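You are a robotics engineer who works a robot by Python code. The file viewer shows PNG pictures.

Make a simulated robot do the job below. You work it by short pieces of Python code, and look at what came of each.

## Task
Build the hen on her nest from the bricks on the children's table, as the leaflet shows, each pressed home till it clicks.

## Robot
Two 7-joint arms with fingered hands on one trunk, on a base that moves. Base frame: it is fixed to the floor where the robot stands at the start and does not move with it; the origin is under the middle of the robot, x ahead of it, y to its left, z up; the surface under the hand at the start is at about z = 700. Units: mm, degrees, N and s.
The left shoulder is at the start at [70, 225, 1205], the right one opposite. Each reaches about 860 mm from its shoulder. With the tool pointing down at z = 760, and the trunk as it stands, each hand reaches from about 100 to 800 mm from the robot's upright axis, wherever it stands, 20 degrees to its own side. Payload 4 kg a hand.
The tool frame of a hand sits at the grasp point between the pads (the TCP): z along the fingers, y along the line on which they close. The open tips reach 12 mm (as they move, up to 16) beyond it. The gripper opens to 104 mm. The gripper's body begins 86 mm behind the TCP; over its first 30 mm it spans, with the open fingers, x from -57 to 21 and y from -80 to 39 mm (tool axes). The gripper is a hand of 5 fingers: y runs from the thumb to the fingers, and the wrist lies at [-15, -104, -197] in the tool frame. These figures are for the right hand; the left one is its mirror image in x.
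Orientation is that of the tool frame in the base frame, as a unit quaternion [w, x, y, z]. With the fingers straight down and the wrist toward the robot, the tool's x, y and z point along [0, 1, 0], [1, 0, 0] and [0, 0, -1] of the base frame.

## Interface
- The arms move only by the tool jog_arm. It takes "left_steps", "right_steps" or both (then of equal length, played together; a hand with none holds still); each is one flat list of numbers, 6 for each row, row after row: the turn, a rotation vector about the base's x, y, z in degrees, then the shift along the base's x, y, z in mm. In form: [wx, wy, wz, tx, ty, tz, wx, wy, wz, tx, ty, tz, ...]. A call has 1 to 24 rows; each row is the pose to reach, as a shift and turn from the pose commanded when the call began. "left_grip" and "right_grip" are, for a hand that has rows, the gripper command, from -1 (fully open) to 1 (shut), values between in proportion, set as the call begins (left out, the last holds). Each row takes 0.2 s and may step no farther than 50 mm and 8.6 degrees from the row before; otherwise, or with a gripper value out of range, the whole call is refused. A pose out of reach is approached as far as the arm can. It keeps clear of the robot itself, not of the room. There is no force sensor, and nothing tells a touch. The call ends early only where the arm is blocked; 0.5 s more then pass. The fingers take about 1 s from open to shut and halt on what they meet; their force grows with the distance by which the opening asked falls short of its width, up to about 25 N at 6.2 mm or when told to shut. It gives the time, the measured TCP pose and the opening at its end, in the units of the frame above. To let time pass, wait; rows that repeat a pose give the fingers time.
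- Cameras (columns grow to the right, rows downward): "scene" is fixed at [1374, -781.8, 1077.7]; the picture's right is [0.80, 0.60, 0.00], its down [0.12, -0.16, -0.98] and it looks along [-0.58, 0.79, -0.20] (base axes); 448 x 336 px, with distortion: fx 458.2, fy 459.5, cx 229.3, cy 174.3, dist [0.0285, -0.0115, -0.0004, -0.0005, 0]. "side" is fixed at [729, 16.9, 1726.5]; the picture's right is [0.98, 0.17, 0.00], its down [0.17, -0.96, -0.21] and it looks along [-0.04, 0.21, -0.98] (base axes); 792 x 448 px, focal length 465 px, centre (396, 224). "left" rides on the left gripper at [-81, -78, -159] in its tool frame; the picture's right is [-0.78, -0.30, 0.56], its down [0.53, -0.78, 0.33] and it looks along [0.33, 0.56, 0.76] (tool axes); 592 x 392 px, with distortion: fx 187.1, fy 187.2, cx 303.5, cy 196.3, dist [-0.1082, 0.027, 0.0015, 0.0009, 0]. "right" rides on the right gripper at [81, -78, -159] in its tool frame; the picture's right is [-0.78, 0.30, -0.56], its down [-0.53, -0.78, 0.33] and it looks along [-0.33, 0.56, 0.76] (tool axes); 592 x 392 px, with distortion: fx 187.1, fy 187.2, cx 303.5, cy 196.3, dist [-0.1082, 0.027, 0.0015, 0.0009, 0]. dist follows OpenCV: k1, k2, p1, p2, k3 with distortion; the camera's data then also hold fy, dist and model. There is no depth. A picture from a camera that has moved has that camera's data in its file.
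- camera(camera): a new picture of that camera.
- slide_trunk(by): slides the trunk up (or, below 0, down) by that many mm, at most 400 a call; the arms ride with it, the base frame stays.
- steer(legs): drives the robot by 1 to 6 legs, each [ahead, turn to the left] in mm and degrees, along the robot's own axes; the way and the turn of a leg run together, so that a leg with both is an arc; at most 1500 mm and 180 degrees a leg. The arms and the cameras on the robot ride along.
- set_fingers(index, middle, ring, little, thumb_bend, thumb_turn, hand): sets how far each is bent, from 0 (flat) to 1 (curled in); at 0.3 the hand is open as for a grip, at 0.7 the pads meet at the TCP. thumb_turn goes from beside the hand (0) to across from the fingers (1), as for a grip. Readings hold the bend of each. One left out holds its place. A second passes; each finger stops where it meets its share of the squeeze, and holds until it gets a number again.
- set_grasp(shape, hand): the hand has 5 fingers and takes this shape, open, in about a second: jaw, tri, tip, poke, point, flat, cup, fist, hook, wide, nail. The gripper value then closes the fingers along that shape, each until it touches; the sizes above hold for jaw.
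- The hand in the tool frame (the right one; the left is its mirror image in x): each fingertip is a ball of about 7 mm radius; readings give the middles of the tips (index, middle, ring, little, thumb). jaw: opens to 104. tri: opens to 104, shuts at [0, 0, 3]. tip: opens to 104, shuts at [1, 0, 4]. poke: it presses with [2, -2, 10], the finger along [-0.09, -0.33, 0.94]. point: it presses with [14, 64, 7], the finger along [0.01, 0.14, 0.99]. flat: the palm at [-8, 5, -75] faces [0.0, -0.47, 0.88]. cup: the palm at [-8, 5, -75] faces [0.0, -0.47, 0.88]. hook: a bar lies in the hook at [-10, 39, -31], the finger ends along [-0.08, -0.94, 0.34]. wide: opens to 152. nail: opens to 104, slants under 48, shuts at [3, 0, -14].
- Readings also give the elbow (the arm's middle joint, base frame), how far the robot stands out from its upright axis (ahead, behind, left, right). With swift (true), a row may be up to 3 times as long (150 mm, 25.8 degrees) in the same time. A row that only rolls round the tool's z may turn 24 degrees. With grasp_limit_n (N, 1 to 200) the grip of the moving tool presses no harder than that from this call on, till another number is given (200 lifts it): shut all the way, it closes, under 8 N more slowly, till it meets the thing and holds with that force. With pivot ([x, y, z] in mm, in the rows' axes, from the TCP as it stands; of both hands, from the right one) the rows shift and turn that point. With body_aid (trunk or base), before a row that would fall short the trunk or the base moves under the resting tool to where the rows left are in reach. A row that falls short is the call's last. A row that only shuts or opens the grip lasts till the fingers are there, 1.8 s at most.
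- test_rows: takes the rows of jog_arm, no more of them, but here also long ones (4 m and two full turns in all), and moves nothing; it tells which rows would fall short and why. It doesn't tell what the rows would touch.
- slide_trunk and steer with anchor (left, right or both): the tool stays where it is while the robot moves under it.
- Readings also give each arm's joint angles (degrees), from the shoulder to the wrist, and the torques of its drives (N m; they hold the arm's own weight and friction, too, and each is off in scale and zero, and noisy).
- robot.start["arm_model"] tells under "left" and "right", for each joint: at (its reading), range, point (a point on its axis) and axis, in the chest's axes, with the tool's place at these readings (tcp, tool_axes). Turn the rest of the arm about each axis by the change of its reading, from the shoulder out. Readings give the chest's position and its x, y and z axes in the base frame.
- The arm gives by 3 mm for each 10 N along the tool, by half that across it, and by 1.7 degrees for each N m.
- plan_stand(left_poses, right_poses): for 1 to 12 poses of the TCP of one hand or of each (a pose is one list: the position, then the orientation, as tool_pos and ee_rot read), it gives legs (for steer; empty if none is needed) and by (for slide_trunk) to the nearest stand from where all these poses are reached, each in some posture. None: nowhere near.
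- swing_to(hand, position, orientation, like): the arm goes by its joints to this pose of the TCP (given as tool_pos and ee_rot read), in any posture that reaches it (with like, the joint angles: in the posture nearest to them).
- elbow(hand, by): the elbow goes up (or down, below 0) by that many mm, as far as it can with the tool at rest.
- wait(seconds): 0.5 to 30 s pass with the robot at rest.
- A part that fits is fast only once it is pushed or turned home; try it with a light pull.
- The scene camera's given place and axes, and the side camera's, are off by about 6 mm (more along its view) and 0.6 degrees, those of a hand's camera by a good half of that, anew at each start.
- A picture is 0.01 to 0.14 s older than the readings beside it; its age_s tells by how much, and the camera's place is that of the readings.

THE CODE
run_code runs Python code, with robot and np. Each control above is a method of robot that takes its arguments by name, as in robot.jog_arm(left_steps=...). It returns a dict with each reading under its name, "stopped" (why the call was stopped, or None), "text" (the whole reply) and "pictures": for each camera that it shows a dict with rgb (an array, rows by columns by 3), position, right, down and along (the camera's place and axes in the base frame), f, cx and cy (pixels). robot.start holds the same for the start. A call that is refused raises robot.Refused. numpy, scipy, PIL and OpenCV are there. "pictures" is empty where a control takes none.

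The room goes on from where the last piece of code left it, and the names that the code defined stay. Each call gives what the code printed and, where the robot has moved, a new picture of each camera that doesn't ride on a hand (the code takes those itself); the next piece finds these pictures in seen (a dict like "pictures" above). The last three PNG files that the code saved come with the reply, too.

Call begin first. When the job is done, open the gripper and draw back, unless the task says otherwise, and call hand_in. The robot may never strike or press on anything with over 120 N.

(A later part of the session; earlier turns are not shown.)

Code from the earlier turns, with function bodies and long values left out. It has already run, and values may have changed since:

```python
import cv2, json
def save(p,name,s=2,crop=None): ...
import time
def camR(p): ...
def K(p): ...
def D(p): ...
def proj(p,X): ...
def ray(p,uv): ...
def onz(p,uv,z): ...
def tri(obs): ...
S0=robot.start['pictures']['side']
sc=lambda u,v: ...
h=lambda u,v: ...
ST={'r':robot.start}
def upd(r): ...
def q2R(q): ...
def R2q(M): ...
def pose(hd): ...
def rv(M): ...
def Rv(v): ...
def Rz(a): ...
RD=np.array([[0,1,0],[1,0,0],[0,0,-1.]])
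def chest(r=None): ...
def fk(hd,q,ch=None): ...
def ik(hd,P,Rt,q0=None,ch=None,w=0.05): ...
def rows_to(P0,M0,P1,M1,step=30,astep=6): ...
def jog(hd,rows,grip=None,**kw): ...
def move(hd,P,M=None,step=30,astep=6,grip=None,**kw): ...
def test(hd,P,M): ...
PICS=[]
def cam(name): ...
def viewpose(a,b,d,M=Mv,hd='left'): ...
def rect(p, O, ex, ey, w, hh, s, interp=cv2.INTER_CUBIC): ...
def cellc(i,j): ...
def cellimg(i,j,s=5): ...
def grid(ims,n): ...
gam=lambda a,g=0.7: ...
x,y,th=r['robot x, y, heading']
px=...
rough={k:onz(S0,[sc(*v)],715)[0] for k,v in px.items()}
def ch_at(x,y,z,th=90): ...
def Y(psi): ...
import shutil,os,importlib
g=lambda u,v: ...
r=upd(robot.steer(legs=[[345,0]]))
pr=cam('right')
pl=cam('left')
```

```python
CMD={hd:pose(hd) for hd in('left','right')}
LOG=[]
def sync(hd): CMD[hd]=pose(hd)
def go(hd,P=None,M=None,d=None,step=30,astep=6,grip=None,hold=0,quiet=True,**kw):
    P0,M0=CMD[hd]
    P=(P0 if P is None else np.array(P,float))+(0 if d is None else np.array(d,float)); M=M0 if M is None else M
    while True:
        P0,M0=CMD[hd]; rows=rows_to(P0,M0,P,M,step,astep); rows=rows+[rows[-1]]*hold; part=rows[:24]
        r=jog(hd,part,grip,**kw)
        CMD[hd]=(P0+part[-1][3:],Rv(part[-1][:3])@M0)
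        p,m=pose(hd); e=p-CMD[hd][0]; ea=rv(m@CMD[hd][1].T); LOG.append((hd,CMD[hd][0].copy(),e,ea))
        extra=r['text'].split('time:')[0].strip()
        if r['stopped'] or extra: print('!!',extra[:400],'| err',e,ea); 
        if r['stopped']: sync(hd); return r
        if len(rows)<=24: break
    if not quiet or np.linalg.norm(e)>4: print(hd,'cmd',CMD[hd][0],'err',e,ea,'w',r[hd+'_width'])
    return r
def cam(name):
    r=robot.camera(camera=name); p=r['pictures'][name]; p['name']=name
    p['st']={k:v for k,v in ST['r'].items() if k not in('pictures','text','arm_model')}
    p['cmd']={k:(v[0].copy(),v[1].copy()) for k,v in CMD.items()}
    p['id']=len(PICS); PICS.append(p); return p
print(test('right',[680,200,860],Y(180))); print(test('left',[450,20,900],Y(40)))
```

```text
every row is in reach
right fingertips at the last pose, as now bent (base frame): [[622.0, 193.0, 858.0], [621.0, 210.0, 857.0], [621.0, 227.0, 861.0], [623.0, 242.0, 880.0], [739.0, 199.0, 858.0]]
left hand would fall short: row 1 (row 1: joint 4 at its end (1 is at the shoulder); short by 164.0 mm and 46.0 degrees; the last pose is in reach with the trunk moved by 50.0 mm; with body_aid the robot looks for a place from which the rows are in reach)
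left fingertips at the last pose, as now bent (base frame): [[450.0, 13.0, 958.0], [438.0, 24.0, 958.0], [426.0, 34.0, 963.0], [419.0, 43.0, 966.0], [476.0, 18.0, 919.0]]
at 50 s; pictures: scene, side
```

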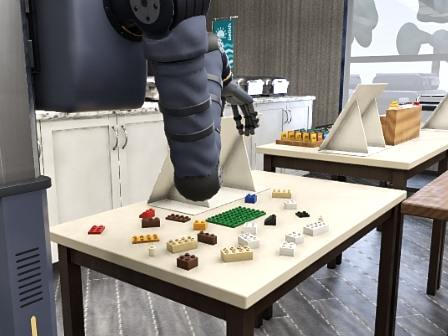

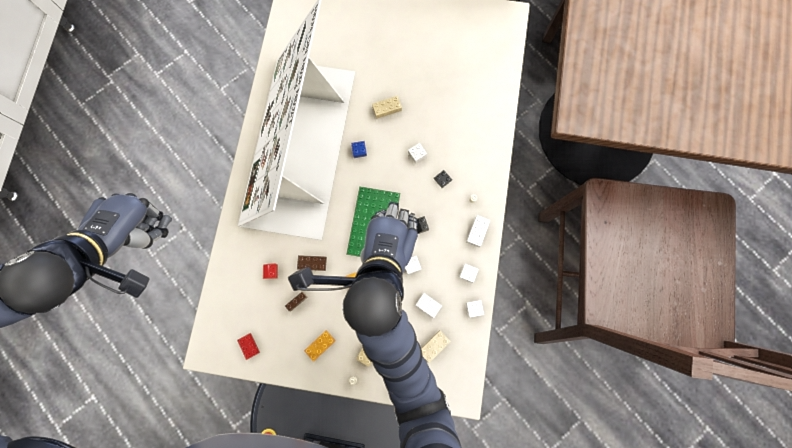

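```python
print(test('left',[400,50,830],Y(70)))
r=go('right',[680,200,860],Y(180),quiet=False); print(r['right_joint angles'],r['right_elbow'])
r=go('left',[400,50,830],Y(70),quiet=False); print(r['left_joint angles'],r['left_elbow'])
r=go('left',[480,60,800],Y(45),quiet=False); print(r['left_joint angles'],r['left_elbow'])
for sh in ['tri','tip','nail']:
    r=upd(robot.set_grasp(shape=sh,hand='right')); print(sh,r['right_width'],r['right_bend'],r['right_fingertips'])
    for gq in [-0.4,0.1,0.4,0.7]:
        r=go('right',grip=gq,hold=2); print('  ',gq,r['right_width'],r['right_bend'],r['right_fingertips'])
        if gq==0.4: save(np.hstack([cam('right')['rgb'][:,200:450],cam('left')['rgb'][:,250:]]),sh+'.png',2.5)
```

```text
left hand would fall short: row 1 (row 1: joint 4 at its end (1 is at the shoulder); short by 154.0 mm and 17.0 degrees; another posture of the arm reaches the last pose; with body_aid the robot looks for a place from which the rows are in reach)
left fingertips at the last pose, as now bent (base frame): [[404.0, 44.0, 888.0], [388.0, 48.0, 888.0], [373.0, 50.0, 893.0], [362.0, 54.0, 896.0], [424.0, 61.0, 849.0]]
right cmd [680. 200. 860.] err [-0.5 -1.2  0.6] [-0.16  0.16  0.16] w 103.5
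[35.5, 19.3, -31.1, 91.0, 65.6, -89.9, -51.8] [932.5, -40.2, 959.0]
left cmd [400.  50. 830.] err [-75.6  30.5 123. ] [-0.    0.   16.33] w 0.0
[-47.6, 95.2, 31.6, 143.9, 44.0, -59.2, 68.0] [52.9, -200.3, 1218.4]
left cmd [480.  60. 800.] err [-76.   29.3 122.8] [-0.18 -0.42 16.29] w 0.0
[-54.2, 119.0, 27.8, 139.0, 35.3, -37.2, 73.4] [101.9, -92.8, 1286.6]
tri 102.3 [0.31, 0.3, 0.93, 0.93, 0.3, 0.97] [[9.1, 57.7, 3.4], [-9.1, 59.7, 4.0], [-24.7, -7.5, -52.1], [-37.3, -9.5, -57.6], [0.1, -59.8, 2.0]]
   -0.4 71.3 [0.42, 0.42, 0.95, 0.96, 0.43, 0.99] [[8.8, 43.0, 4.7], [-8.4, 43.2, 4.7], [-24.5, -7.0, -55.1], [-36.8, -8.2, -60.6], [0.0, -44.1, 3.0]]
   0.1 46.4 [0.52, 0.52, 0.95, 0.96, 0.52, 1.0] [[9.4, 29.6, 4.3], [-8.5, 30.3, 3.3], [-24.5, -7.0, -55.1], [-36.3, -8.7, -62.2], [-0.2, -31.5, 3.0]]
   0.4 31.6 [0.58, 0.58, 0.95, 0.96, 0.58, 1.0] [[9.1, 23.3, 3.8], [-9.9, 22.0, 3.8], [-24.5, -7.0, -55.1], [-36.8, -8.6, -62.2], [0.6, -23.2, 2.7]]
   0.7 15.7 [0.64, 0.64, 0.95, 0.96, 0.64, 1.0] [[9.0, 14.3, 3.2], [-7.9, 15.5, 4.3], [-25.0, -7.0, -56.2], [-35.9, -8.4, -62.1], [0.7, -16.2, 3.6]]
tip 98.1 [0.31, 0.92, 0.95, 0.96, 0.33, 0.98] [[1.0, 58.1, 2.6], [-9.1, -3.2, -45.2], [-25.0, -7.0, -56.2], [-35.9, -8.4, -62.1], [-0.3, -58.5, 2.0]]
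   -0.4 72.7 [0.42, 0.93, 0.95, 0.96, 0.42, 1.0] [[-0.1, 42.7, 4.1], [-9.2, -3.2, -46.4], [-25.4, -7.0, -54.4], [-37.2, -7.8, -61.0], [0.0, -44.4, 3.6]]
   0.1 43.0 [0.52, 0.93, 0.95, 0.96, 0.53, 1.0] [[0.0, 30.4, 3.6], [-9.2, -3.2, -46.4], [-25.4, -7.0, -54.4], [-36.2, -8.7, -61.7], [0.5, -30.7, 2.8]]
   0.4 29.3 [0.57, 0.93, 0.95, 0.96, 0.59, 1.0] [[0.2, 23.4, 4.4], [-9.2, -3.2, -46.4], [-25.4, -7.0, -54.4], [-36.2, -8.7, -61.7], [0.2, -23.7, 2.9]]
   0.7 14.5 [0.65, 0.93, 0.95, 0.96, 0.64, 1.0] [[1.0, 12.9, 4.3], [-9.2, -3.2, -46.4], [-24.6, -6.7, -55.4], [-36.2, -8.7, -61.7], [-0.4, -14.9, 2.0]]
nail 93.3 [0.32, 0.93, 0.95, 0.96, 0.33, 0.97] [[0.0, 57.0, 3.1], [-9.2, -3.2, -46.4], [-24.2, -6.8, -55.6], [-36.2, -8.7, -61.7], [2.0, -57.5, 2.0]]
   -0.4 73.3 [0.42, 0.93, 0.95, 0.96, 0.42, 1.0] [[0.6, 42.9, 4.0], [-9.2, -3.2, -46.4], [-24.2, -6.8, -55.6], [-36.6, -7.8, -61.8], [1.0, -44.3, 3.4]]
   0.1 47.2 [0.6, 0.93, 0.95, 0.96, 0.39, 1.0] [[1.3, 31.2, -13.3], [-9.2, -3.2, -46.4], [-24.2, -6.8, -55.6], [-37.3, -8.1, -61.4], [1.0, -30.9, -14.7]]
   0.4 30.9 [0.7, 0.93, 0.95, 0.96, 0.5, 1.0] [[1.8, 23.4, -12.8], [-9.2, -3.2, -46.4], [-24.2, -6.8, -55.6], [-37.3, -8.1, -61.4], [2.4, -24.4, -16.3]]
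   0.7 15.7 [0.73, 0.93, 0.95, 0.96, 0.5, 1.0] [[3.1, 15.3, -14.8], [-9.2, -3.2, -46.4], [-24.2, -6.8, -55.6], [-35.8, -8.2, -62.1], [3.0, -15.3, -13.9]]
at 77 s; pictures: scene, side, tri.png, tip.png, nail.png
```

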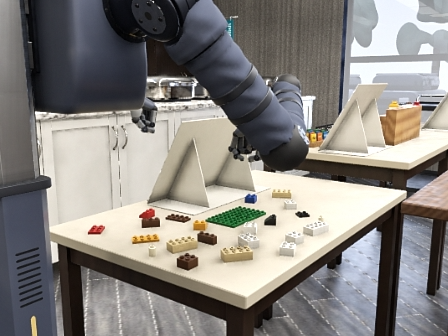

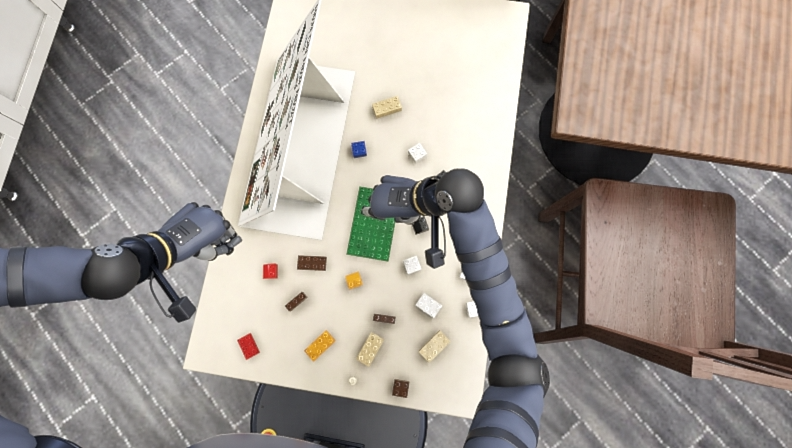

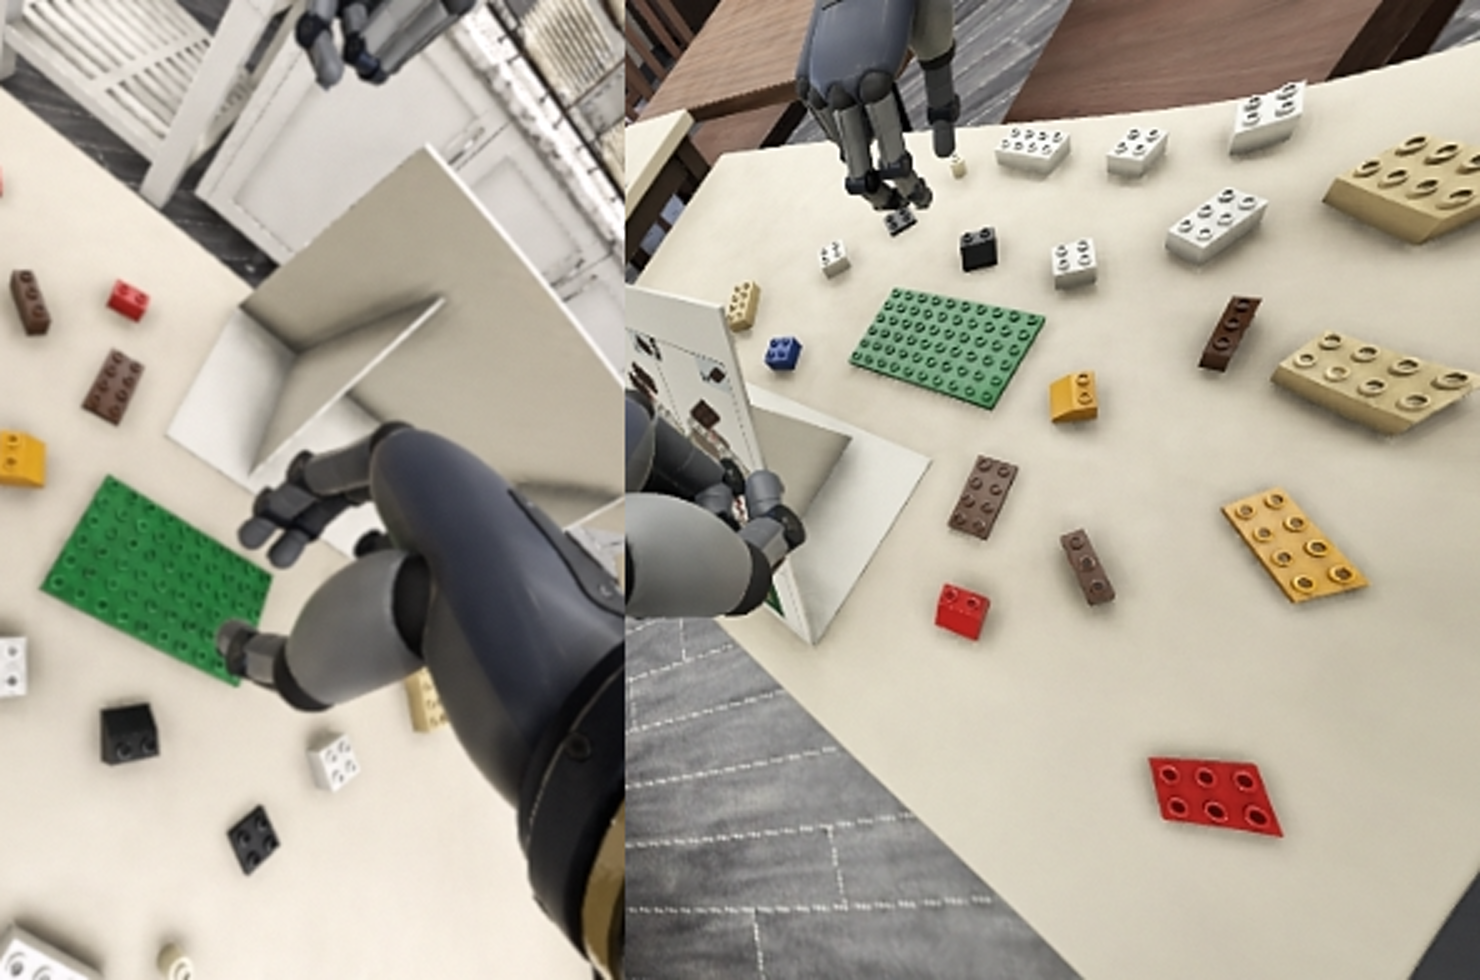

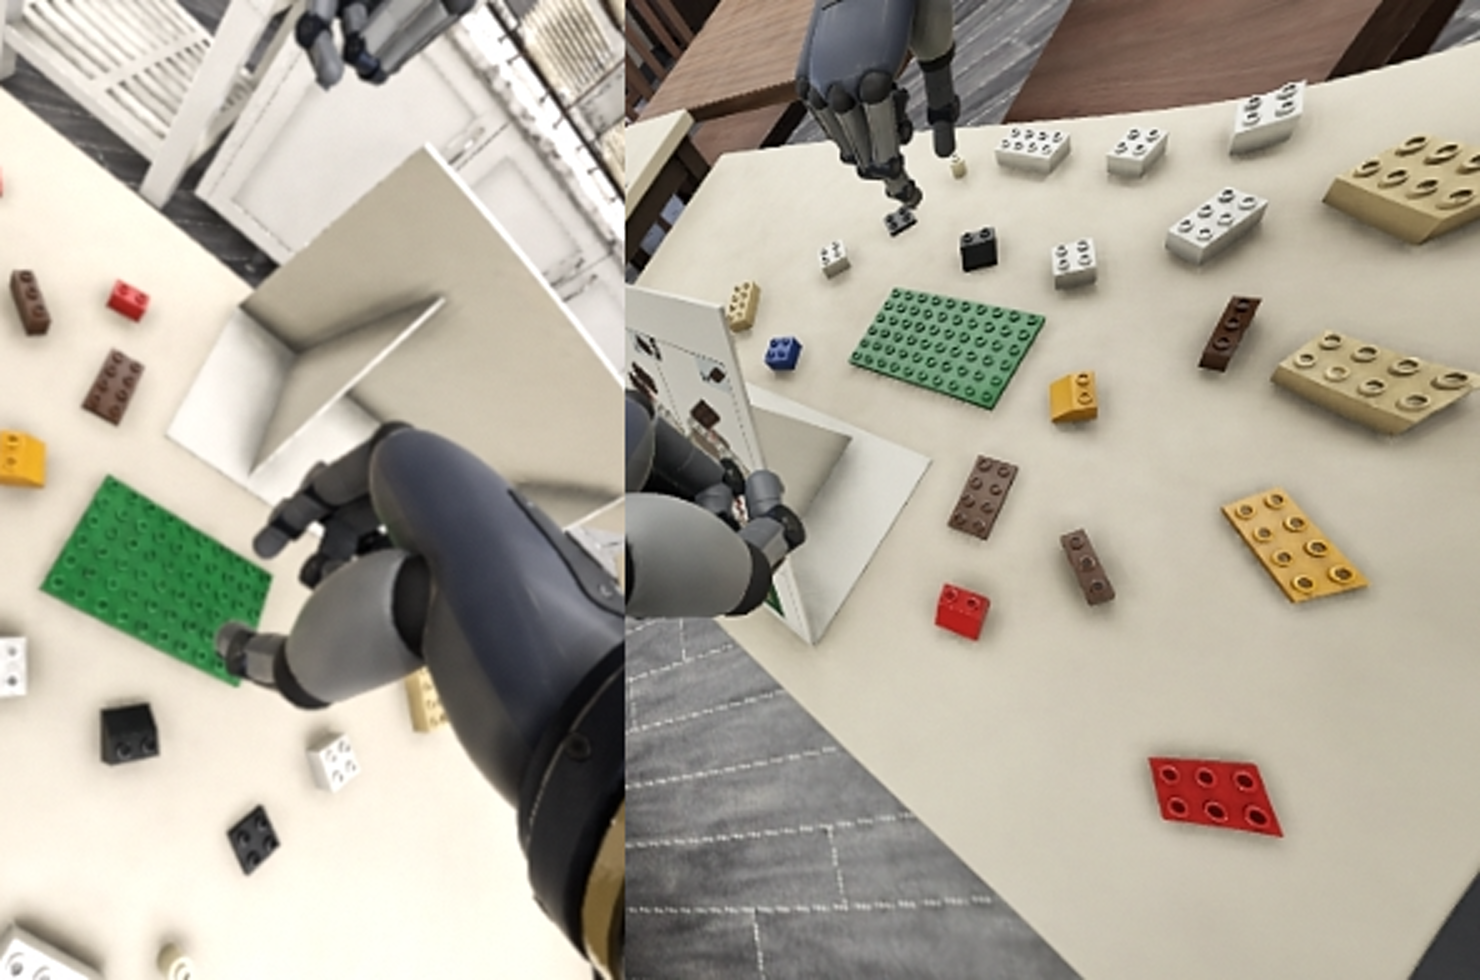

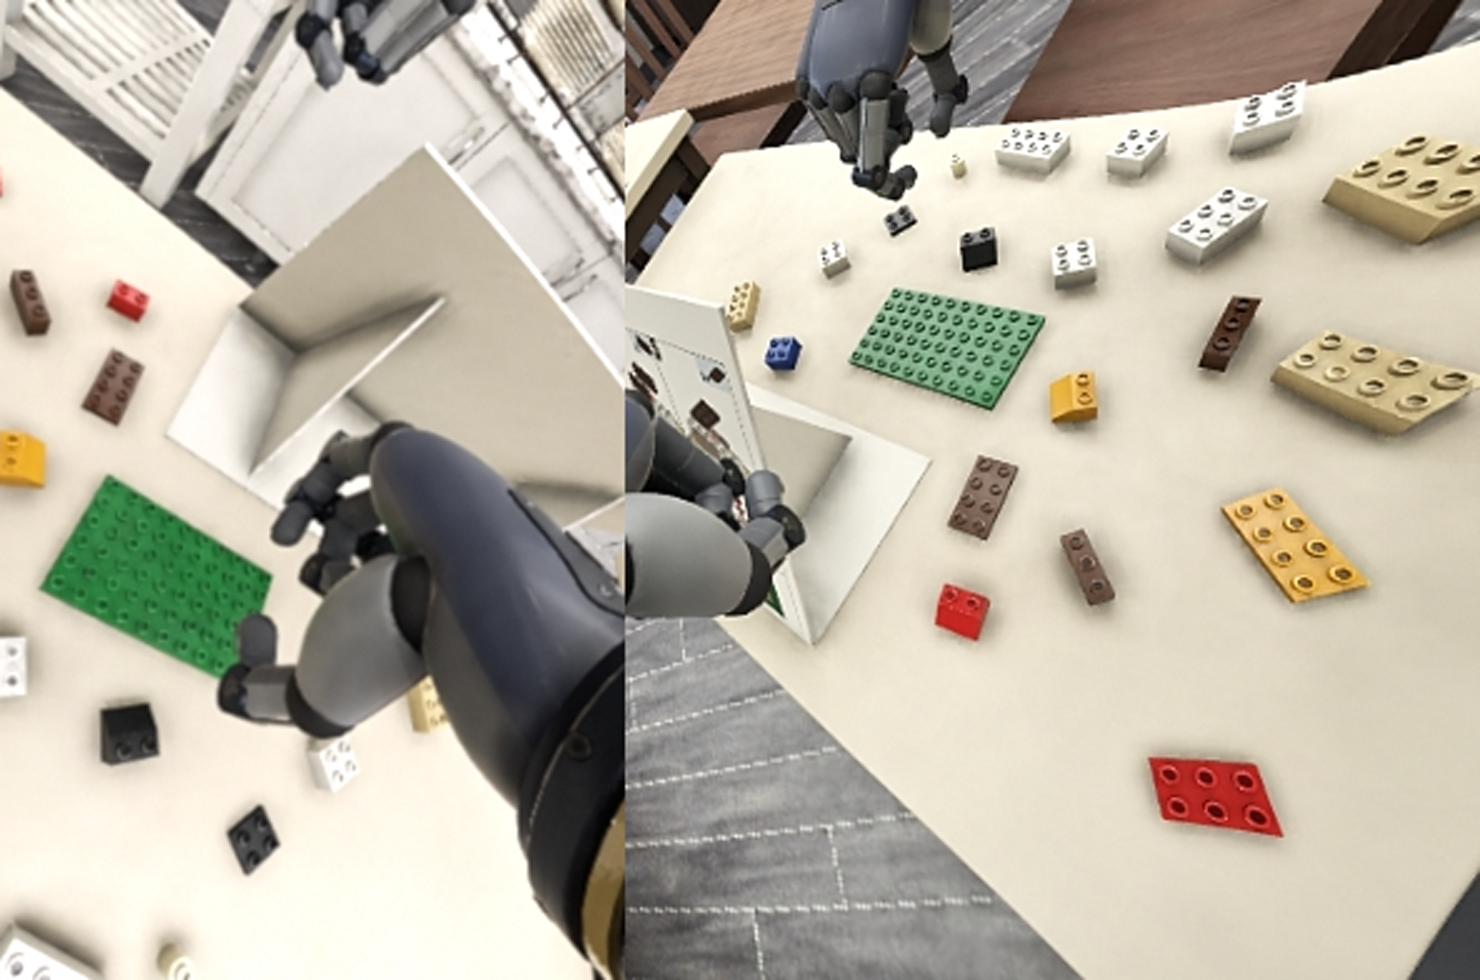

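```python
KEYS=set(robot.start.keys())
class Abort(Exception): pass
def go(hd,P=None,M=None,d=None,step=30,astep=6,grip=None,hold=0,quiet=True,tol=8,**kw):
    P0,M0=CMD[hd]
    P=(P0 if P is None else np.array(P,float))+(0 if d is None else np.array(d,float)); M=M0 if M is None else M
    while True:
        P0,M0=CMD[hd]; rows=rows_to(P0,M0,P,M,step,astep); rows=rows+[rows[-1]]*hold; part=rows[:24]
        r=jog(hd,part,grip,**kw)
        CMD[hd]=(P0+part[-1][3:],Rv(part[-1][:3])@M0)
        p,m=pose(hd); e=p-CMD[hd][0]; ea=rv(m@CMD[hd][1].T); LOG.append((hd,CMD[hd][0].copy(),e,ea))
        extra=[l for l in r['text'].split('\n') if l.strip() and l.split(':')[0] not in KEYS]
        if extra: print('!!',extra)
        if r['stopped'] or np.linalg.norm(e)>tol or np.linalg.norm(ea)>max(3,tol/3):
            print('ABORT',hd,'cmd',CMD[hd][0],'err',e,ea); sync(hd); raise Abort()
        if len(rows)<=24: break
    if not quiet: print(hd,'cmd',CMD[hd][0],'err',e,ea,'w',r[hd+'_width'])
    return r
sync('left')
r=go('left',[330,60,860],quiet=False); print(r['left_joint angles'],r['left_elbow'])
r=upd(robot.elbow(hand='left',by=-300)); print(r['left_joint angles'],r['left_elbow'],r['left_tool_pos'])
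```

```text
!! ["left joints allow a turn about the tool's z of: [150.0, -70.0]"]
left cmd [330.  60. 860.] err [ 0.6  0.3 -1.2] [0.17 0.19 0.11] w 0.0
[-48.7, 101.1, 9.3, 134.4, 27.7, -28.4, 57.6] [57.9, -175.6, 1228.7]
[-57.3, 96.0, 20.6, 134.6, 34.5, -31.5, 47.7] [57.4, -196.1, 1207.6] [330.5, 60.0, 858.9]
at 80 s; pictures: scene, side
```

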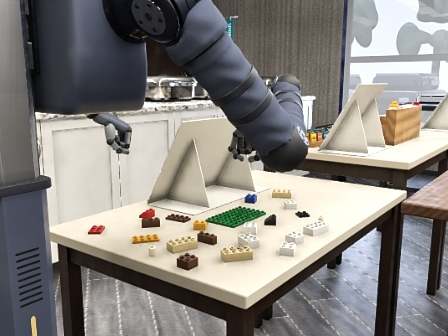

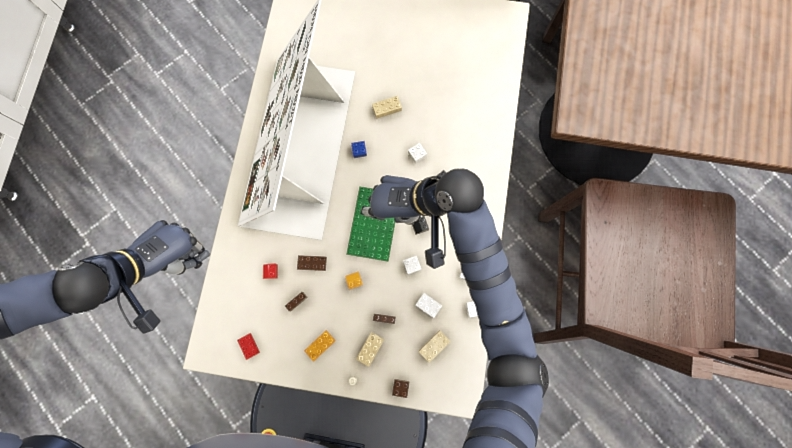

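```python
sync('left')
r=go('left',[170,20,900],Y(80),quiet=False); print(r['left_joint angles'],r['left_elbow'])
q,e=ik('left',np.array([200,20,900.]),Y(80),[0,30,0,120,10,-80,0]); print(q,e,fk('left',q)[2][3])
q0=np.array(r['left_joint angles'])
for t in np.linspace(0,1,6): print(fk('left',q0+(q-q0)*t)[0],fk('left',q0+(q-q0)*t)[2][3])
```

```text
!! ["left joints allow a turn about the tool's z of: [200.0, -80.0]"]
left cmd [170.  20. 900.] err [0.  2.5 0. ] [-0.01 -0.11  0.13] w 0.0
[-49.1, 49.1, 47.1, 128.8, 67.2, -61.7, -4.8] [125.9, -385.6, 1061.1]
[-20.72  24.68  43.3  133.71  53.85 -91.48 -17.4 ] 0.09173727485168882 [ 232.88 -330.25  925.1 ]
[169.17  22.38 901.62] [ 124.29 -386.17 1060.88]
[167.64  18.43 901.95] [ 142.81 -385.7  1031.44]
[170.06  16.01 901.36] [ 163.09 -379.68 1002.14]
[176.38  15.42 900.41] [ 184.96 -368.2   974.  ]
[186.44  16.77 899.74] [ 208.28 -351.57  948.01]
[200.02  20.05 899.99] [ 232.88 -330.25  925.1 ]
at 82 s; pictures: scene, side
```

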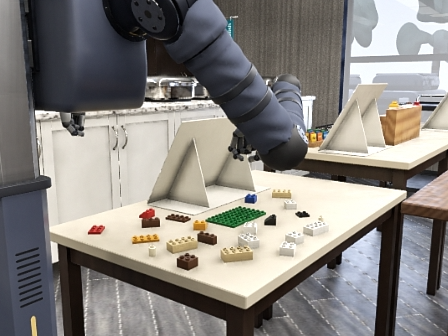

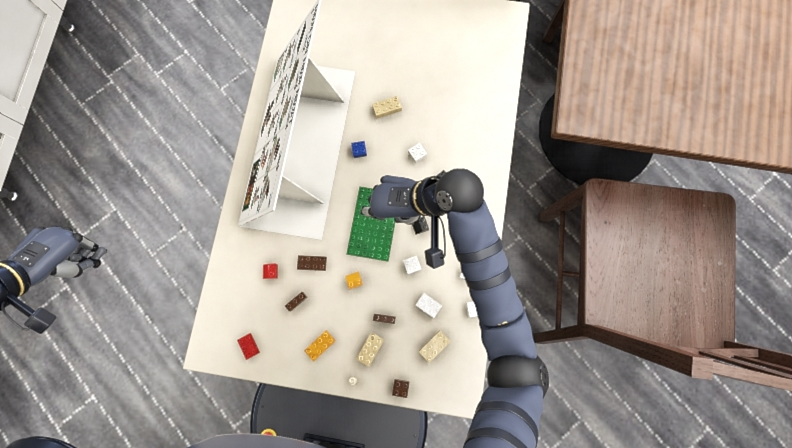

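```python
KEYS|={"left joints allow a turn about the tool's z of","right joints allow a turn about the tool's z of"}
r=upd(robot.elbow(hand='left',by=-150)); print(r['left_joint angles'],r['left_elbow'],r['left_tool_pos']); sync('left')
t=test('left',[500,60,800],Y(45)); print(t)
if t.startswith('every'):
    r=go('left',[500,60,800],Y(45),quiet=False); print(r['left_joint angles'],r['left_elbow'])
r=upd(robot.set_grasp(shape='tri',hand='right'))
CAL=[]
for P,psi in [((700,260,800),180),((680,240,770),180),((660,280,770),170),((700,230,770),150),((690,200,780),120),((680,190,770),95),((700,250,800),90),((690,250,780),135),((690,260,770),180)]:
    r=go('right',P,Y(psi),quiet=False); CAL.append(cam('right'))
pl=cam('left'); save(pl,'l.png'); save(CAL[-1],'r.png')
```

```text
[-14.5, 22.2, 48.1, 128.7, 53.8, -97.3, -25.0] [246.3, -301.9, 912.7] [170.3, 22.9, 900.1]
every row is in reach
left fingertips at the last pose, as now bent (base frame): [[500.0, 52.0, 859.0], [488.0, 62.0, 859.0], [475.0, 70.0, 864.0], [467.0, 79.0, 867.0], [526.0, 59.0, 820.0]]
left cmd [500.  60. 800.] err [-0.9 -0.5  0.7] [ 0.07  0.47 -0.28] w 0.0
[-9.2, 13.7, -15.2, 128.5, 25.1, -81.0, -21.1] [312.5, -269.1, 883.1]
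right cmd [700. 260. 800.] err [-0.4 -2.   0.6] [0. 0. 0.] w 103.8
right cmd [680. 240. 770.] err [ 0.8 -2.2 -0.4] [0.08 0.08 0.  ] w 103.8
right cmd [660. 280. 770.] err [-0.8 -0.8 -0.1] [-0.4   0.12  0.18] w 103.8
right cmd [700. 230. 770.] err [ 1.1 -0.8 -0.1] [0.34 0.33 0.1 ] w 103.8
right cmd [690. 200. 780.] err [ 0.  -0.7  0.6] [-0.01  0.47 -0.09] w 103.8
right cmd [680. 190. 770.] err [0.4 1.  1.6] [ 0.45  0.13 -0.07] w 103.8
right cmd [700. 250. 800.] err [-0.1  0.   1. ] [-0.23 -0.23  0.11] w 103.8
right cmd [690. 250. 780.] err [ 1.2 -0.7 -0.1] [ 0.09 -0.21  0.18] w 103.8
right cmd [690. 260. 770.] err [-0.6 -0.3  1.1] [ 0.16 -0.    0.  ] w 103.8
at 100 s; pictures: scene, side, l.png, r.png
```

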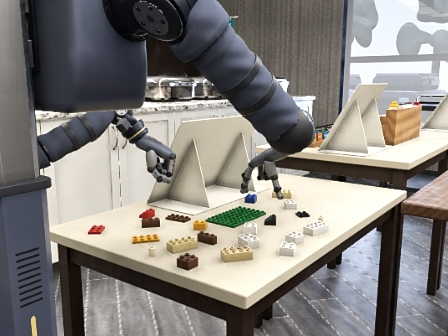

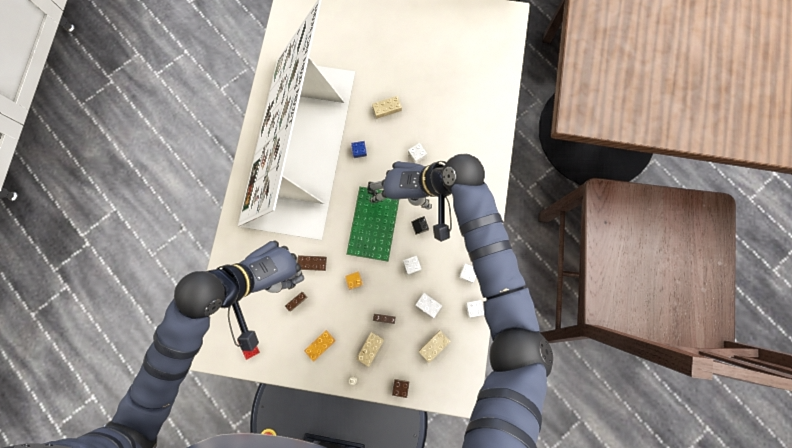

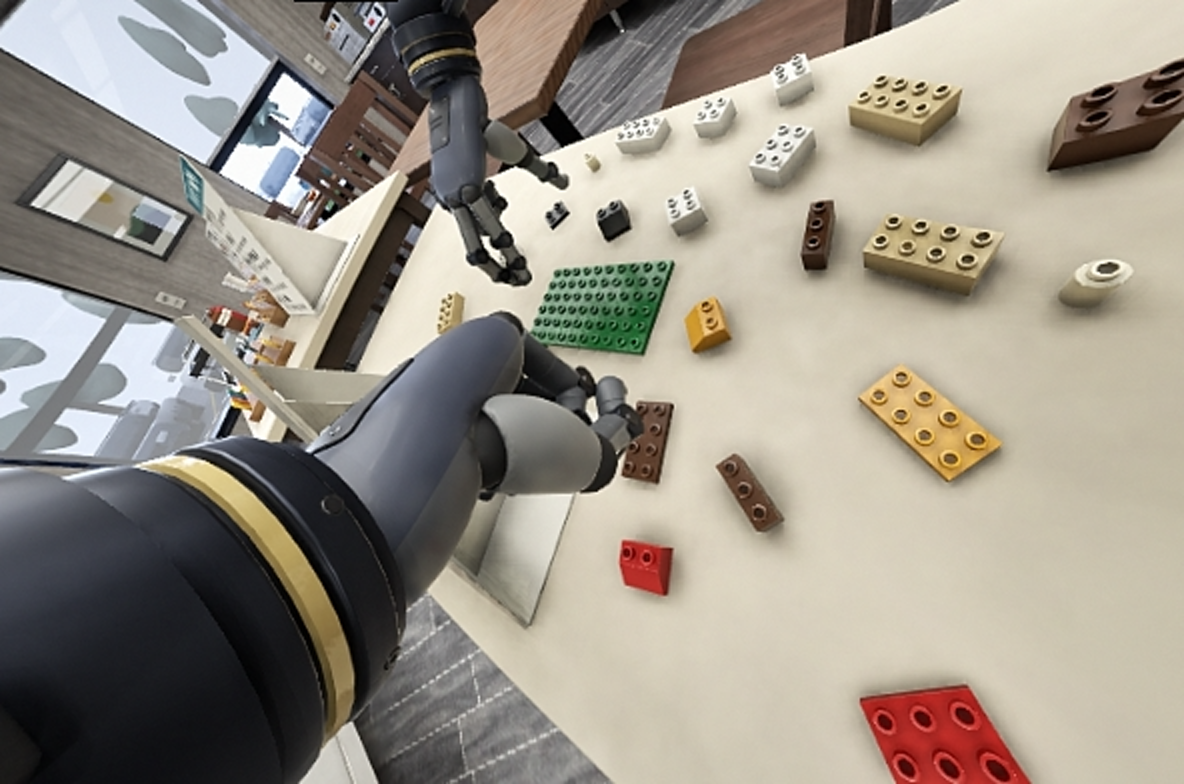

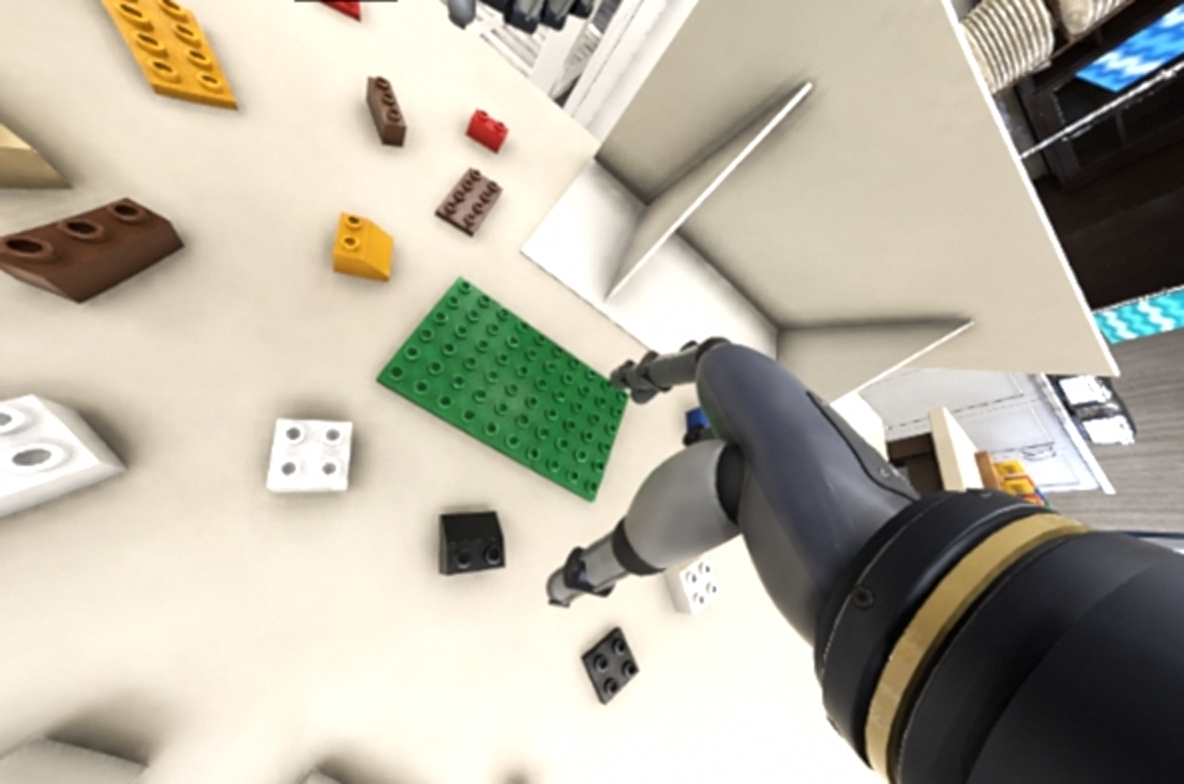

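```python
src=r'''
import numpy as np, cv2
from scipy.spatial.transform import Rotation as Rot
G=dict(ro=4.8,ri=3.1,sh=3.4,gap=0.15,lip=3.4,rr=7.8)
SS=3
BLUR={'right':0.85,'left':0.55,'side':0.6,'scene':0.6}
def Rv(v): return Rot.from_rotvec(np.radians(v)).as_matrix()
def rv(M): return np.degrees(Rot.from_matrix(M).as_rotvec())
class Obj:
    def __init__(s,name,nx,ny,H,kind='box',P=(0,0,0),R=None):
        s.name=name;s.nx=nx;s.ny=ny;s.H=H;s.kind=kind;s.P=np.array(P,float);s.R=np.eye(3) if R is None else np.array(R,float)
    def at(s,P=None,R=None): return Obj(s.name,s.nx,s.ny,s.H,s.kind,s.P if P is None else P,s.R if R is None else R)
    def moved(s,x,c):
        M=Rv(x[3:]); return s.at(c+M@(s.P-c)+x[:3],M@s.R)
    def w(s,X): return np.array(X,float)@s.R.T+s.P
    def corners(s,top=None):
        a,b=s.nx*8-G['gap'],s.ny*8-G['gap']; t=s.H if top is None else top
        return s.w([[x,y,z] for z in(0,t) for x,y in((-a,-b),(a,-b),(a,b),(-a,b))])
    def studs(s):
        nx=1 if s.kind=='slope' else s.nx
        return np.array([[16*i-8*(s.nx-1),16*j-8*(s.ny-1),s.H+G['sh']] for i in range(nx) for j in range(s.ny)],float)
    def yaw(s): return np.degrees(np.arctan2(s.R[1,0],s.R[0,0]))
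    def __repr__(s): return '%s P=%s yaw=%.2f tilt=%s'%(s.name,np.round(s.P,2),s.yaw(),np.round(np.degrees(s.R[:2,2]),2))
_R={}
def raymap(p):
    k=p['name']
    if k not in _R:
        h,w=p['rgb'].shape[:2]
        u,v=np.meshgrid((np.arange(w*SS)+.5)/SS-.5,(np.arange(h*SS)+.5)/SS-.5)
        Kk=np.array([[p['f'],0,p['cx']],[0,p.get('fy',p['f']),p['cy']],[0,0,1.]])
        n=cv2.undistortPointsIter(np.stack([u,v],-1).reshape(-1,1,2),Kk,np.array(p.get('dist',np.zeros(5)),float),None,None,(3,60,1e-8)).reshape(h*SS,w*SS,2)
        d=np.dstack([n,np.ones(n.shape[:2])]); _R[k]=(d/np.linalg.norm(d,axis=2,keepdims=True)).astype(np.float32)
    return _R[k]
def camR(p):
    M=np.array([p['right'],p['down'],p['along']],float); u,s,vt=np.linalg.svd(M); return u@vt
def setcam(p,C,R):
    q=dict(p); q['position']=np.array(C,float); q['right'],q['down'],q['along']=R; return q
def proj(p,X):
    X=np.atleast_2d(np.array(X,float)); c=(X-p['position'])@camR(p).T
    z=np.maximum(c[:,2],1e-3); x=c[:,0]/z; y=c[:,1]/z; k1,k2,p1,p2,k3=np.array(p.get('dist',np.zeros(5)),float); r2=np.minimum(x*x+y*y,12)
    g=1+k1*r2+k2*r2*r2+k3*r2**3
    return np.stack([p['f']*(x*g+2*p1*x*y+p2*(r2+2*x*x))+p['cx'],p.get('fy',p['f'])*(y*g+p1*(r2+2*y*y)+2*p2*x*y)+p['cy']],1)
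def bbox(p,objs,m):
    uv=np.vstack([proj(p,o.corners(o.H+G['sh'])) for o in objs]); h,w=p['rgb'].shape[:2]
    return (int(np.clip(uv[:,0].min()-m,0,w)),int(np.clip(uv[:,1].min()-m,0,h)),int(np.clip(uv[:,0].max()+m+1,0,w)),int(np.clip(uv[:,1].max()+m+1,0,h)))
NL=14
def cast(o,C,d):
    # returns t,label ; labels 0 top,1-4 sides,5 slope,6 ring,7 hole wall,8 hole floor,9-12 stud wall quadrants,13 bottom
    O=((C-o.P)@o.R).astype(np.float32); d=d@o.R.astype(np.float32); dx,dy,dz=d[...,0],d[...,1],d[...,2]
    a,b=o.nx*8-G['gap'],o.ny*8-G['gap']; H=o.H; INF=np.float32(1e9)
    with np.errstate(all='ignore'):
        if o.kind=='round':
            A=dx*dx+dy*dy; B=O[0]*dx+O[1]*dy; Q=B*B-A*(O[0]**2+O[1]**2-G['rr']**2); sq=np.sqrt(np.maximum(Q,0))
            tn=(-B-sq)/A; tf=np.where(Q>0,(-B+sq)/A,-INF)
            lab=(1+((np.arctan2(O[1]+tn*dy,O[0]+tn*dx)/(np.pi/2)+4.5).astype(int)%4)).astype(np.int16)
            pl=[((0,0,1),H,0),((0,0,-1),0,13)]
        else:
            tn=np.full(dx.shape,-INF); tf=np.full(dx.shape,INF); lab=np.zeros(dx.shape,np.int16)
            pl=[((0,0,1),H,0),((0,0,-1),0,13),((1,0,0),a,1),((0,1,0),b,2),((-1,0,0),a,3),((0,-1,0),b,4)]
            if o.kind=='slope': pl.append((((H-G['lip'])/a,0,1),H,5))
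        for n,c,l in pl:
            nd=n[0]*dx+n[1]*dy+n[2]*dz; s=np.float32(c-np.dot(n,O)); t=s/nd
            if s<0:
                t=np.where(nd<0,t,INF); m=t>tn; tn=np.where(m,t,tn); lab[m]=l
            else: tf=np.where(nd>0,np.minimum(tf,t),tf)
        T=np.where((tn<tf)&(tn>0),tn,INF)
        sh=G['sh']; tm=(H+sh/2-O[2])/dz; nx=1 if o.kind=='slope' else o.nx
        ox=O[0]-(np.clip(np.round((O[0]+tm*dx+8*(o.nx-1))/16),0,nx-1)*16-8*(o.nx-1)); oy=O[1]-(np.clip(np.round((O[1]+tm*dy+8*(o.ny-1))/16),0,o.ny-1)*16-8*(o.ny-1))
        t1=(H+sh-O[2])/dz; t0=(H-O[2])/dz; r1=(ox+t1*dx)**2+(oy+t1*dy)**2; r0=(ox+t0*dx)**2+(oy+t0*dy)**2
        A=dx*dx+dy*dy; B=ox*dx+oy*dy; Q=B*B-A*(ox*ox+oy*oy-G['ro']**2); ts=(-B-np.sqrt(np.maximum(Q,0)))/A; zs=O[2]+ts*dz
        m=(Q>0)&(zs>H)&(zs<H+sh)&(ts>0)
        lab[m]=9+((np.arctan2((oy+ts*dy)[m],(ox+ts*dx)[m])/(np.pi/2)+4.5).astype(int)%4); T=np.where(m,ts,T)
        m=(r1<G['ro']**2)&(dz<0)&(t1>0); lab[m]=6; T=np.where(m,t1,T)
        m&=r1<G['ri']**2; lab[m]=7; lab[m&(r0<G['ri']**2)]=8
    return T,lab
def render(p,objs,bb,base=None,k0=0):
    rm=raymap(p); R=camR(p).astype(np.float32); x0,y0,x1,y1=bb
    if base is None: T=np.full(((y1-y0)*SS,(x1-x0)*SS),1e8,np.float32); L=np.full(T.shape,-1,np.int16)
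    else: T=base[0].copy(); L=base[1].copy()
    for k,o in enumerate(objs):
        a0,b0,a1,b1=bbox(p,[o],4); a0=max(a0,x0);b0=max(b0,y0);a1=min(a1,x1);b1=min(b1,y1)
        if a1<=a0 or b1<=b0: continue
        t,l=cast(o,np.array(p['position']),rm[b0*SS:b1*SS,a0*SS:a1*SS]@R)
        sl=(slice((b0-y0)*SS,(b1-y0)*SS),slice((a0-x0)*SS,(a1-x0)*SS)); m=t<T[sl]
        T[sl][m]=t[m]; L[sl][m]=l[m]+NL*(k+k0)
    return T,L
def down(a,s):
    a=cv2.GaussianBlur(a,(0,0),s*SS*0.94); return a[SS//2::SS,SS//2::SS]
def fit(p,group,ctx=(),sig=(3,3,3,2,2,2),mask=None,iters=(2.0,1.2,0.6,0,0,0),ztab=None,margin=4,focus=None,c=None,x0=None,rob=14):
    """rigid shift+turn of group about c (6 dof, gaussian prior sig). returns dict"""
    group=list(group); ctx=list(ctx)
    foc=group if focus is None else focus
    bb=bbox(p,foc,margin+6); X0,Y0,X1,Y1=bb
    if X1-X0<6 or Y1-Y0<6: return None
    if c is None: c=np.mean([o.w([0,0,o.H/2]) for o in foc],0)
    I0=p['rgb'][Y0:Y1,X0:X1].astype(np.float32); base=render(p,ctx,bb,None,len(group))
    sig=np.array(sig,float); free=np.where(sig>0)[0]; x=np.zeros(6) if x0 is None else np.array(x0,float)
    s0=BLUR[p['name']]; yy,xx=np.mgrid[Y0:Y1,X0:X1]; xx=(xx-xx.mean())/50; yy=(yy-yy.mean())/50
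    ok=np.ones(I0.shape[:2],bool) if mask is None else ~mask[Y0:Y1,X0:X1]
    rad=max(10,np.linalg.norm(np.vstack([o.corners() for o in foc])-c,axis=1).max())
    if ztab is not None:
        d=raymap(p)[Y0*SS+1:Y1*SS:SS,X0*SS+1:X1*SS:SS]@camR(p); Cc=np.array(p['position']); Xt=Cc+d*((ztab-Cc[2])/np.minimum(d[...,2],-1e-3))[...,None]
    for eb in iters:
        s=np.hypot(s0,eb); okf=ok.astype(np.float32)[...,None]
        I=I0 if eb==0 else cv2.GaussianBlur(I0*okf,(0,0),eb)/(cv2.GaussianBlur(okf,(0,0),eb)[...,None]+1e-4)
        cur=[o.moved(x,c) for o in group]; T,L=render(p,cur,bb,base)
        Lf=L>=0 if focus is None and not ctx else (render(p,[o.moved(x,c) for o in foc],bb)[1]>=0)&(L>=0)&(L<NL*len(group))
        mg=int(margin+eb*1.5); roi=(cv2.dilate(Lf[1::SS,1::SS].astype(np.uint8),cv2.getStructuringElement(cv2.MORPH_ELLIPSE,(2*mg+1,2*mg+1)))>0)&ok
        if roi.sum()<30: return None
        roi2=cv2.resize(cv2.dilate(roi.astype(np.uint8),np.ones((3,3))),None,fx=SS,fy=SS,interpolation=cv2.INTER_NEAREST)>0
        labs=np.unique(L[roi2]); F=[down((L==l).astype(np.float32),s)[roi] for l in labs]; ex=[]
        for l,f in zip(labs,F):
            if f.sum()>70 and (l<0 or l%NL<6):
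                mx=(f*xx[roi]).sum()/f.sum(); my=(f*yy[roi]).sum()/f.sum(); ex+=[f*(xx[roi]-mx),f*(yy[roi]-my)]
        if ztab is not None and labs[0]<0:
            dist=np.full(roi.sum(),1e3)
            for o in cur+ctx:
                if o.P[2]<ztab+4:
                    q=(Xt[roi]-o.P)@o.R; dist=np.minimum(dist,np.hypot(np.maximum(abs(q[:,0])-o.nx*8,0),np.maximum(abs(q[:,1])-o.ny*8,0)))
            ex+=[F[0]*np.exp(-dist/6)]
        A=np.stack(F+ex,1).astype(np.float64); y=I[roi].astype(np.float64); w=np.ones(len(y))
        mean=y.mean(0); lam=np.r_[np.full(len(F),0.02),np.full(len(ex),0.05)]
        pri=np.zeros((A.shape[1],3))
        for i,l in enumerate(labs):
            f=sum(ff for ll,ff in zip(labs,F) if ll//NL==l//NL); pri[i]=(f[:,None]*y).sum(0)/(f.sum()+1e-6)
        for it in range(3):
            N=(A*w[:,None]).T@A+np.diag(lam); co=np.linalg.solve(N,(A*w[:,None]).T@y+lam[:,None]*pri); res=y-A@co; e=np.sqrt((res**2).mean(1)); w=1/(1+(e/rob)**2)
        lut=np.zeros((NL*(len(group)+len(ctx))+1,3),np.float32)
        for k in range(len(group)+len(ctx)):
            ii=[i for i,l in enumerate(labs) if l//NL==k]
            if ii: lut[k*NL:(k+1)*NL]=pri[ii[0]]
        lut[-1]=mean; cc=co[:len(F)].copy()
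        if ztab is not None and labs[0]<0: cc[0]+=0.7*co[-1]
        lut[labs]=np.clip(cc,-60,330)
        if len(free)==0: H=np.zeros((0,0)); continue
        J=[]; hs=0.5*max(1,np.linalg.norm(c-p['position'])/220)
        for k in free:
            h=hs if k<3 else np.degrees(1.5*hs/rad); dx=np.zeros(6); dx[k]=h
            Lp=render(p,[o.moved(x+dx,c) for o in group],bb,base)[1]; Lm=render(p,[o.moved(x-dx,c) for o in group],bb,base)[1]
            J.append(down(lut[Lp]-lut[Lm],s)[roi]/(2*h))
        J=np.array(J,np.float64); Ni=np.linalg.inv(N)
        J=np.array([j-A@(Ni@((A*w[:,None]).T@j)) for j in J])
        var=max((w*e**2).sum()/w.sum(),4)*3*8*max(1,s*s)
        H=np.einsum('anc,bnc,n->ab',J,J,w)/var; g=np.einsum('anc,nc,n->a',J,res,w)/var
        x[free]+=np.linalg.solve(H+np.diag(1/sig[free]**2),g-x[free]/sig[free]**2)
    syn=I0.copy()*0.4; syn[roi]=A@co
    Hf=np.zeros((6,6)); Hf[np.ix_(free,free)]=H
    return dict(x=x,c=c,objs=[o.moved(x,c) for o in group],H=Hf,rms=float(np.sqrt((e**2).mean())),cost=float(np.log1p((e/rob)**2).mean()),n=int(roi.sum()),bb=bb,syn=np.clip(syn,0,255).astype(np.uint8),sd=np.sqrt(np.diag(np.linalg.inv(H+np.diag(1/sig[free]**2)))) if len(free) else None)
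def overlay(p,objs,bb,s=6,col=(255,0,255),show=None,mask=None,gamma=0.8):
    x0,y0,x1,y1=bb; T,L=render(p,objs,bb)
    img=cv2.resize(np.ascontiguousarray(p['rgb'][y0:y1,x0:x1]),None,fx=s,fy=s,interpolation=cv2.INTER_CUBIC); img=(255*(img/255.)**gamma).astype(np.uint8)
    l=L%NL; L2=np.where(L<0,-1,np.where(l>=9,L-l,np.where(l==8,L-1,L)))
    if show is not None: L2=np.where((L>=0)&(L<NL*show),L2,-1)
    L2=cv2.resize(L2,(img.shape[1],img.shape[0]),interpolation=cv2.INTER_NEAREST)
    e=np.zeros(L2.shape,bool); e[1:]|=L2[1:]!=L2[:-1]; e[:,1:]|=L2[:,1:]!=L2[:,:-1]
    o=img.copy(); o[e]=col
    if mask is not None:
        m=cv2.resize(mask[y0:y1,x0:x1].astype(np.uint8),(img.shape[1],img.shape[0]),interpolation=cv2.INTER_NEAREST)>0; o[m]=(0.7*o[m]+0.3*np.array([0,160,255])).astype(np.uint8)
    return img,o
'''
open('vis.py','w').write(src)
import sys; sys.path.insert(0,os.getcwd()); import vis; importlib.reload(vis); from vis import Obj,fit,overlay,bbox,setcam,render
ZT=700.
PL=Obj('plate',10,6,6.4,P=(641,225,ZT),R=Rz(-90))
p=CAL[-1]; t0=time.time()
f=fit(p,[PL],sig=(6,6,6,2,2,2),ztab=ZT,iters=(3,2,2,1.2,0.6,0,0,0)); print(time.time()-t0,f['x'],f['rms'],f['sd'],f['objs'])
a,b=overlay(p,f['objs'],f['bb'],5)
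save(np.hstack([b,cv2.resize(f['syn'],None,fx=5,fy=5,interpolation=cv2.INTER_CUBIC)]),'a.png',1)
save(np.hstack([pl['rgb'][20:170,400:592],p['rgb'][90:240,0:200]]),'b.png',4)
```

```text
7.242686748504639 [-2.85 -5.99 -4.27  0.28 -0.17  0.25] 16.48041213083963 [0.09 0.04 0.14 0.1  0.09 0.05] [plate P=[638.16 219.03 695.73] yaw=-89.75 tilt=[-0.17 -0.28]]
at 100 s; pictures: a.png, b.png
```

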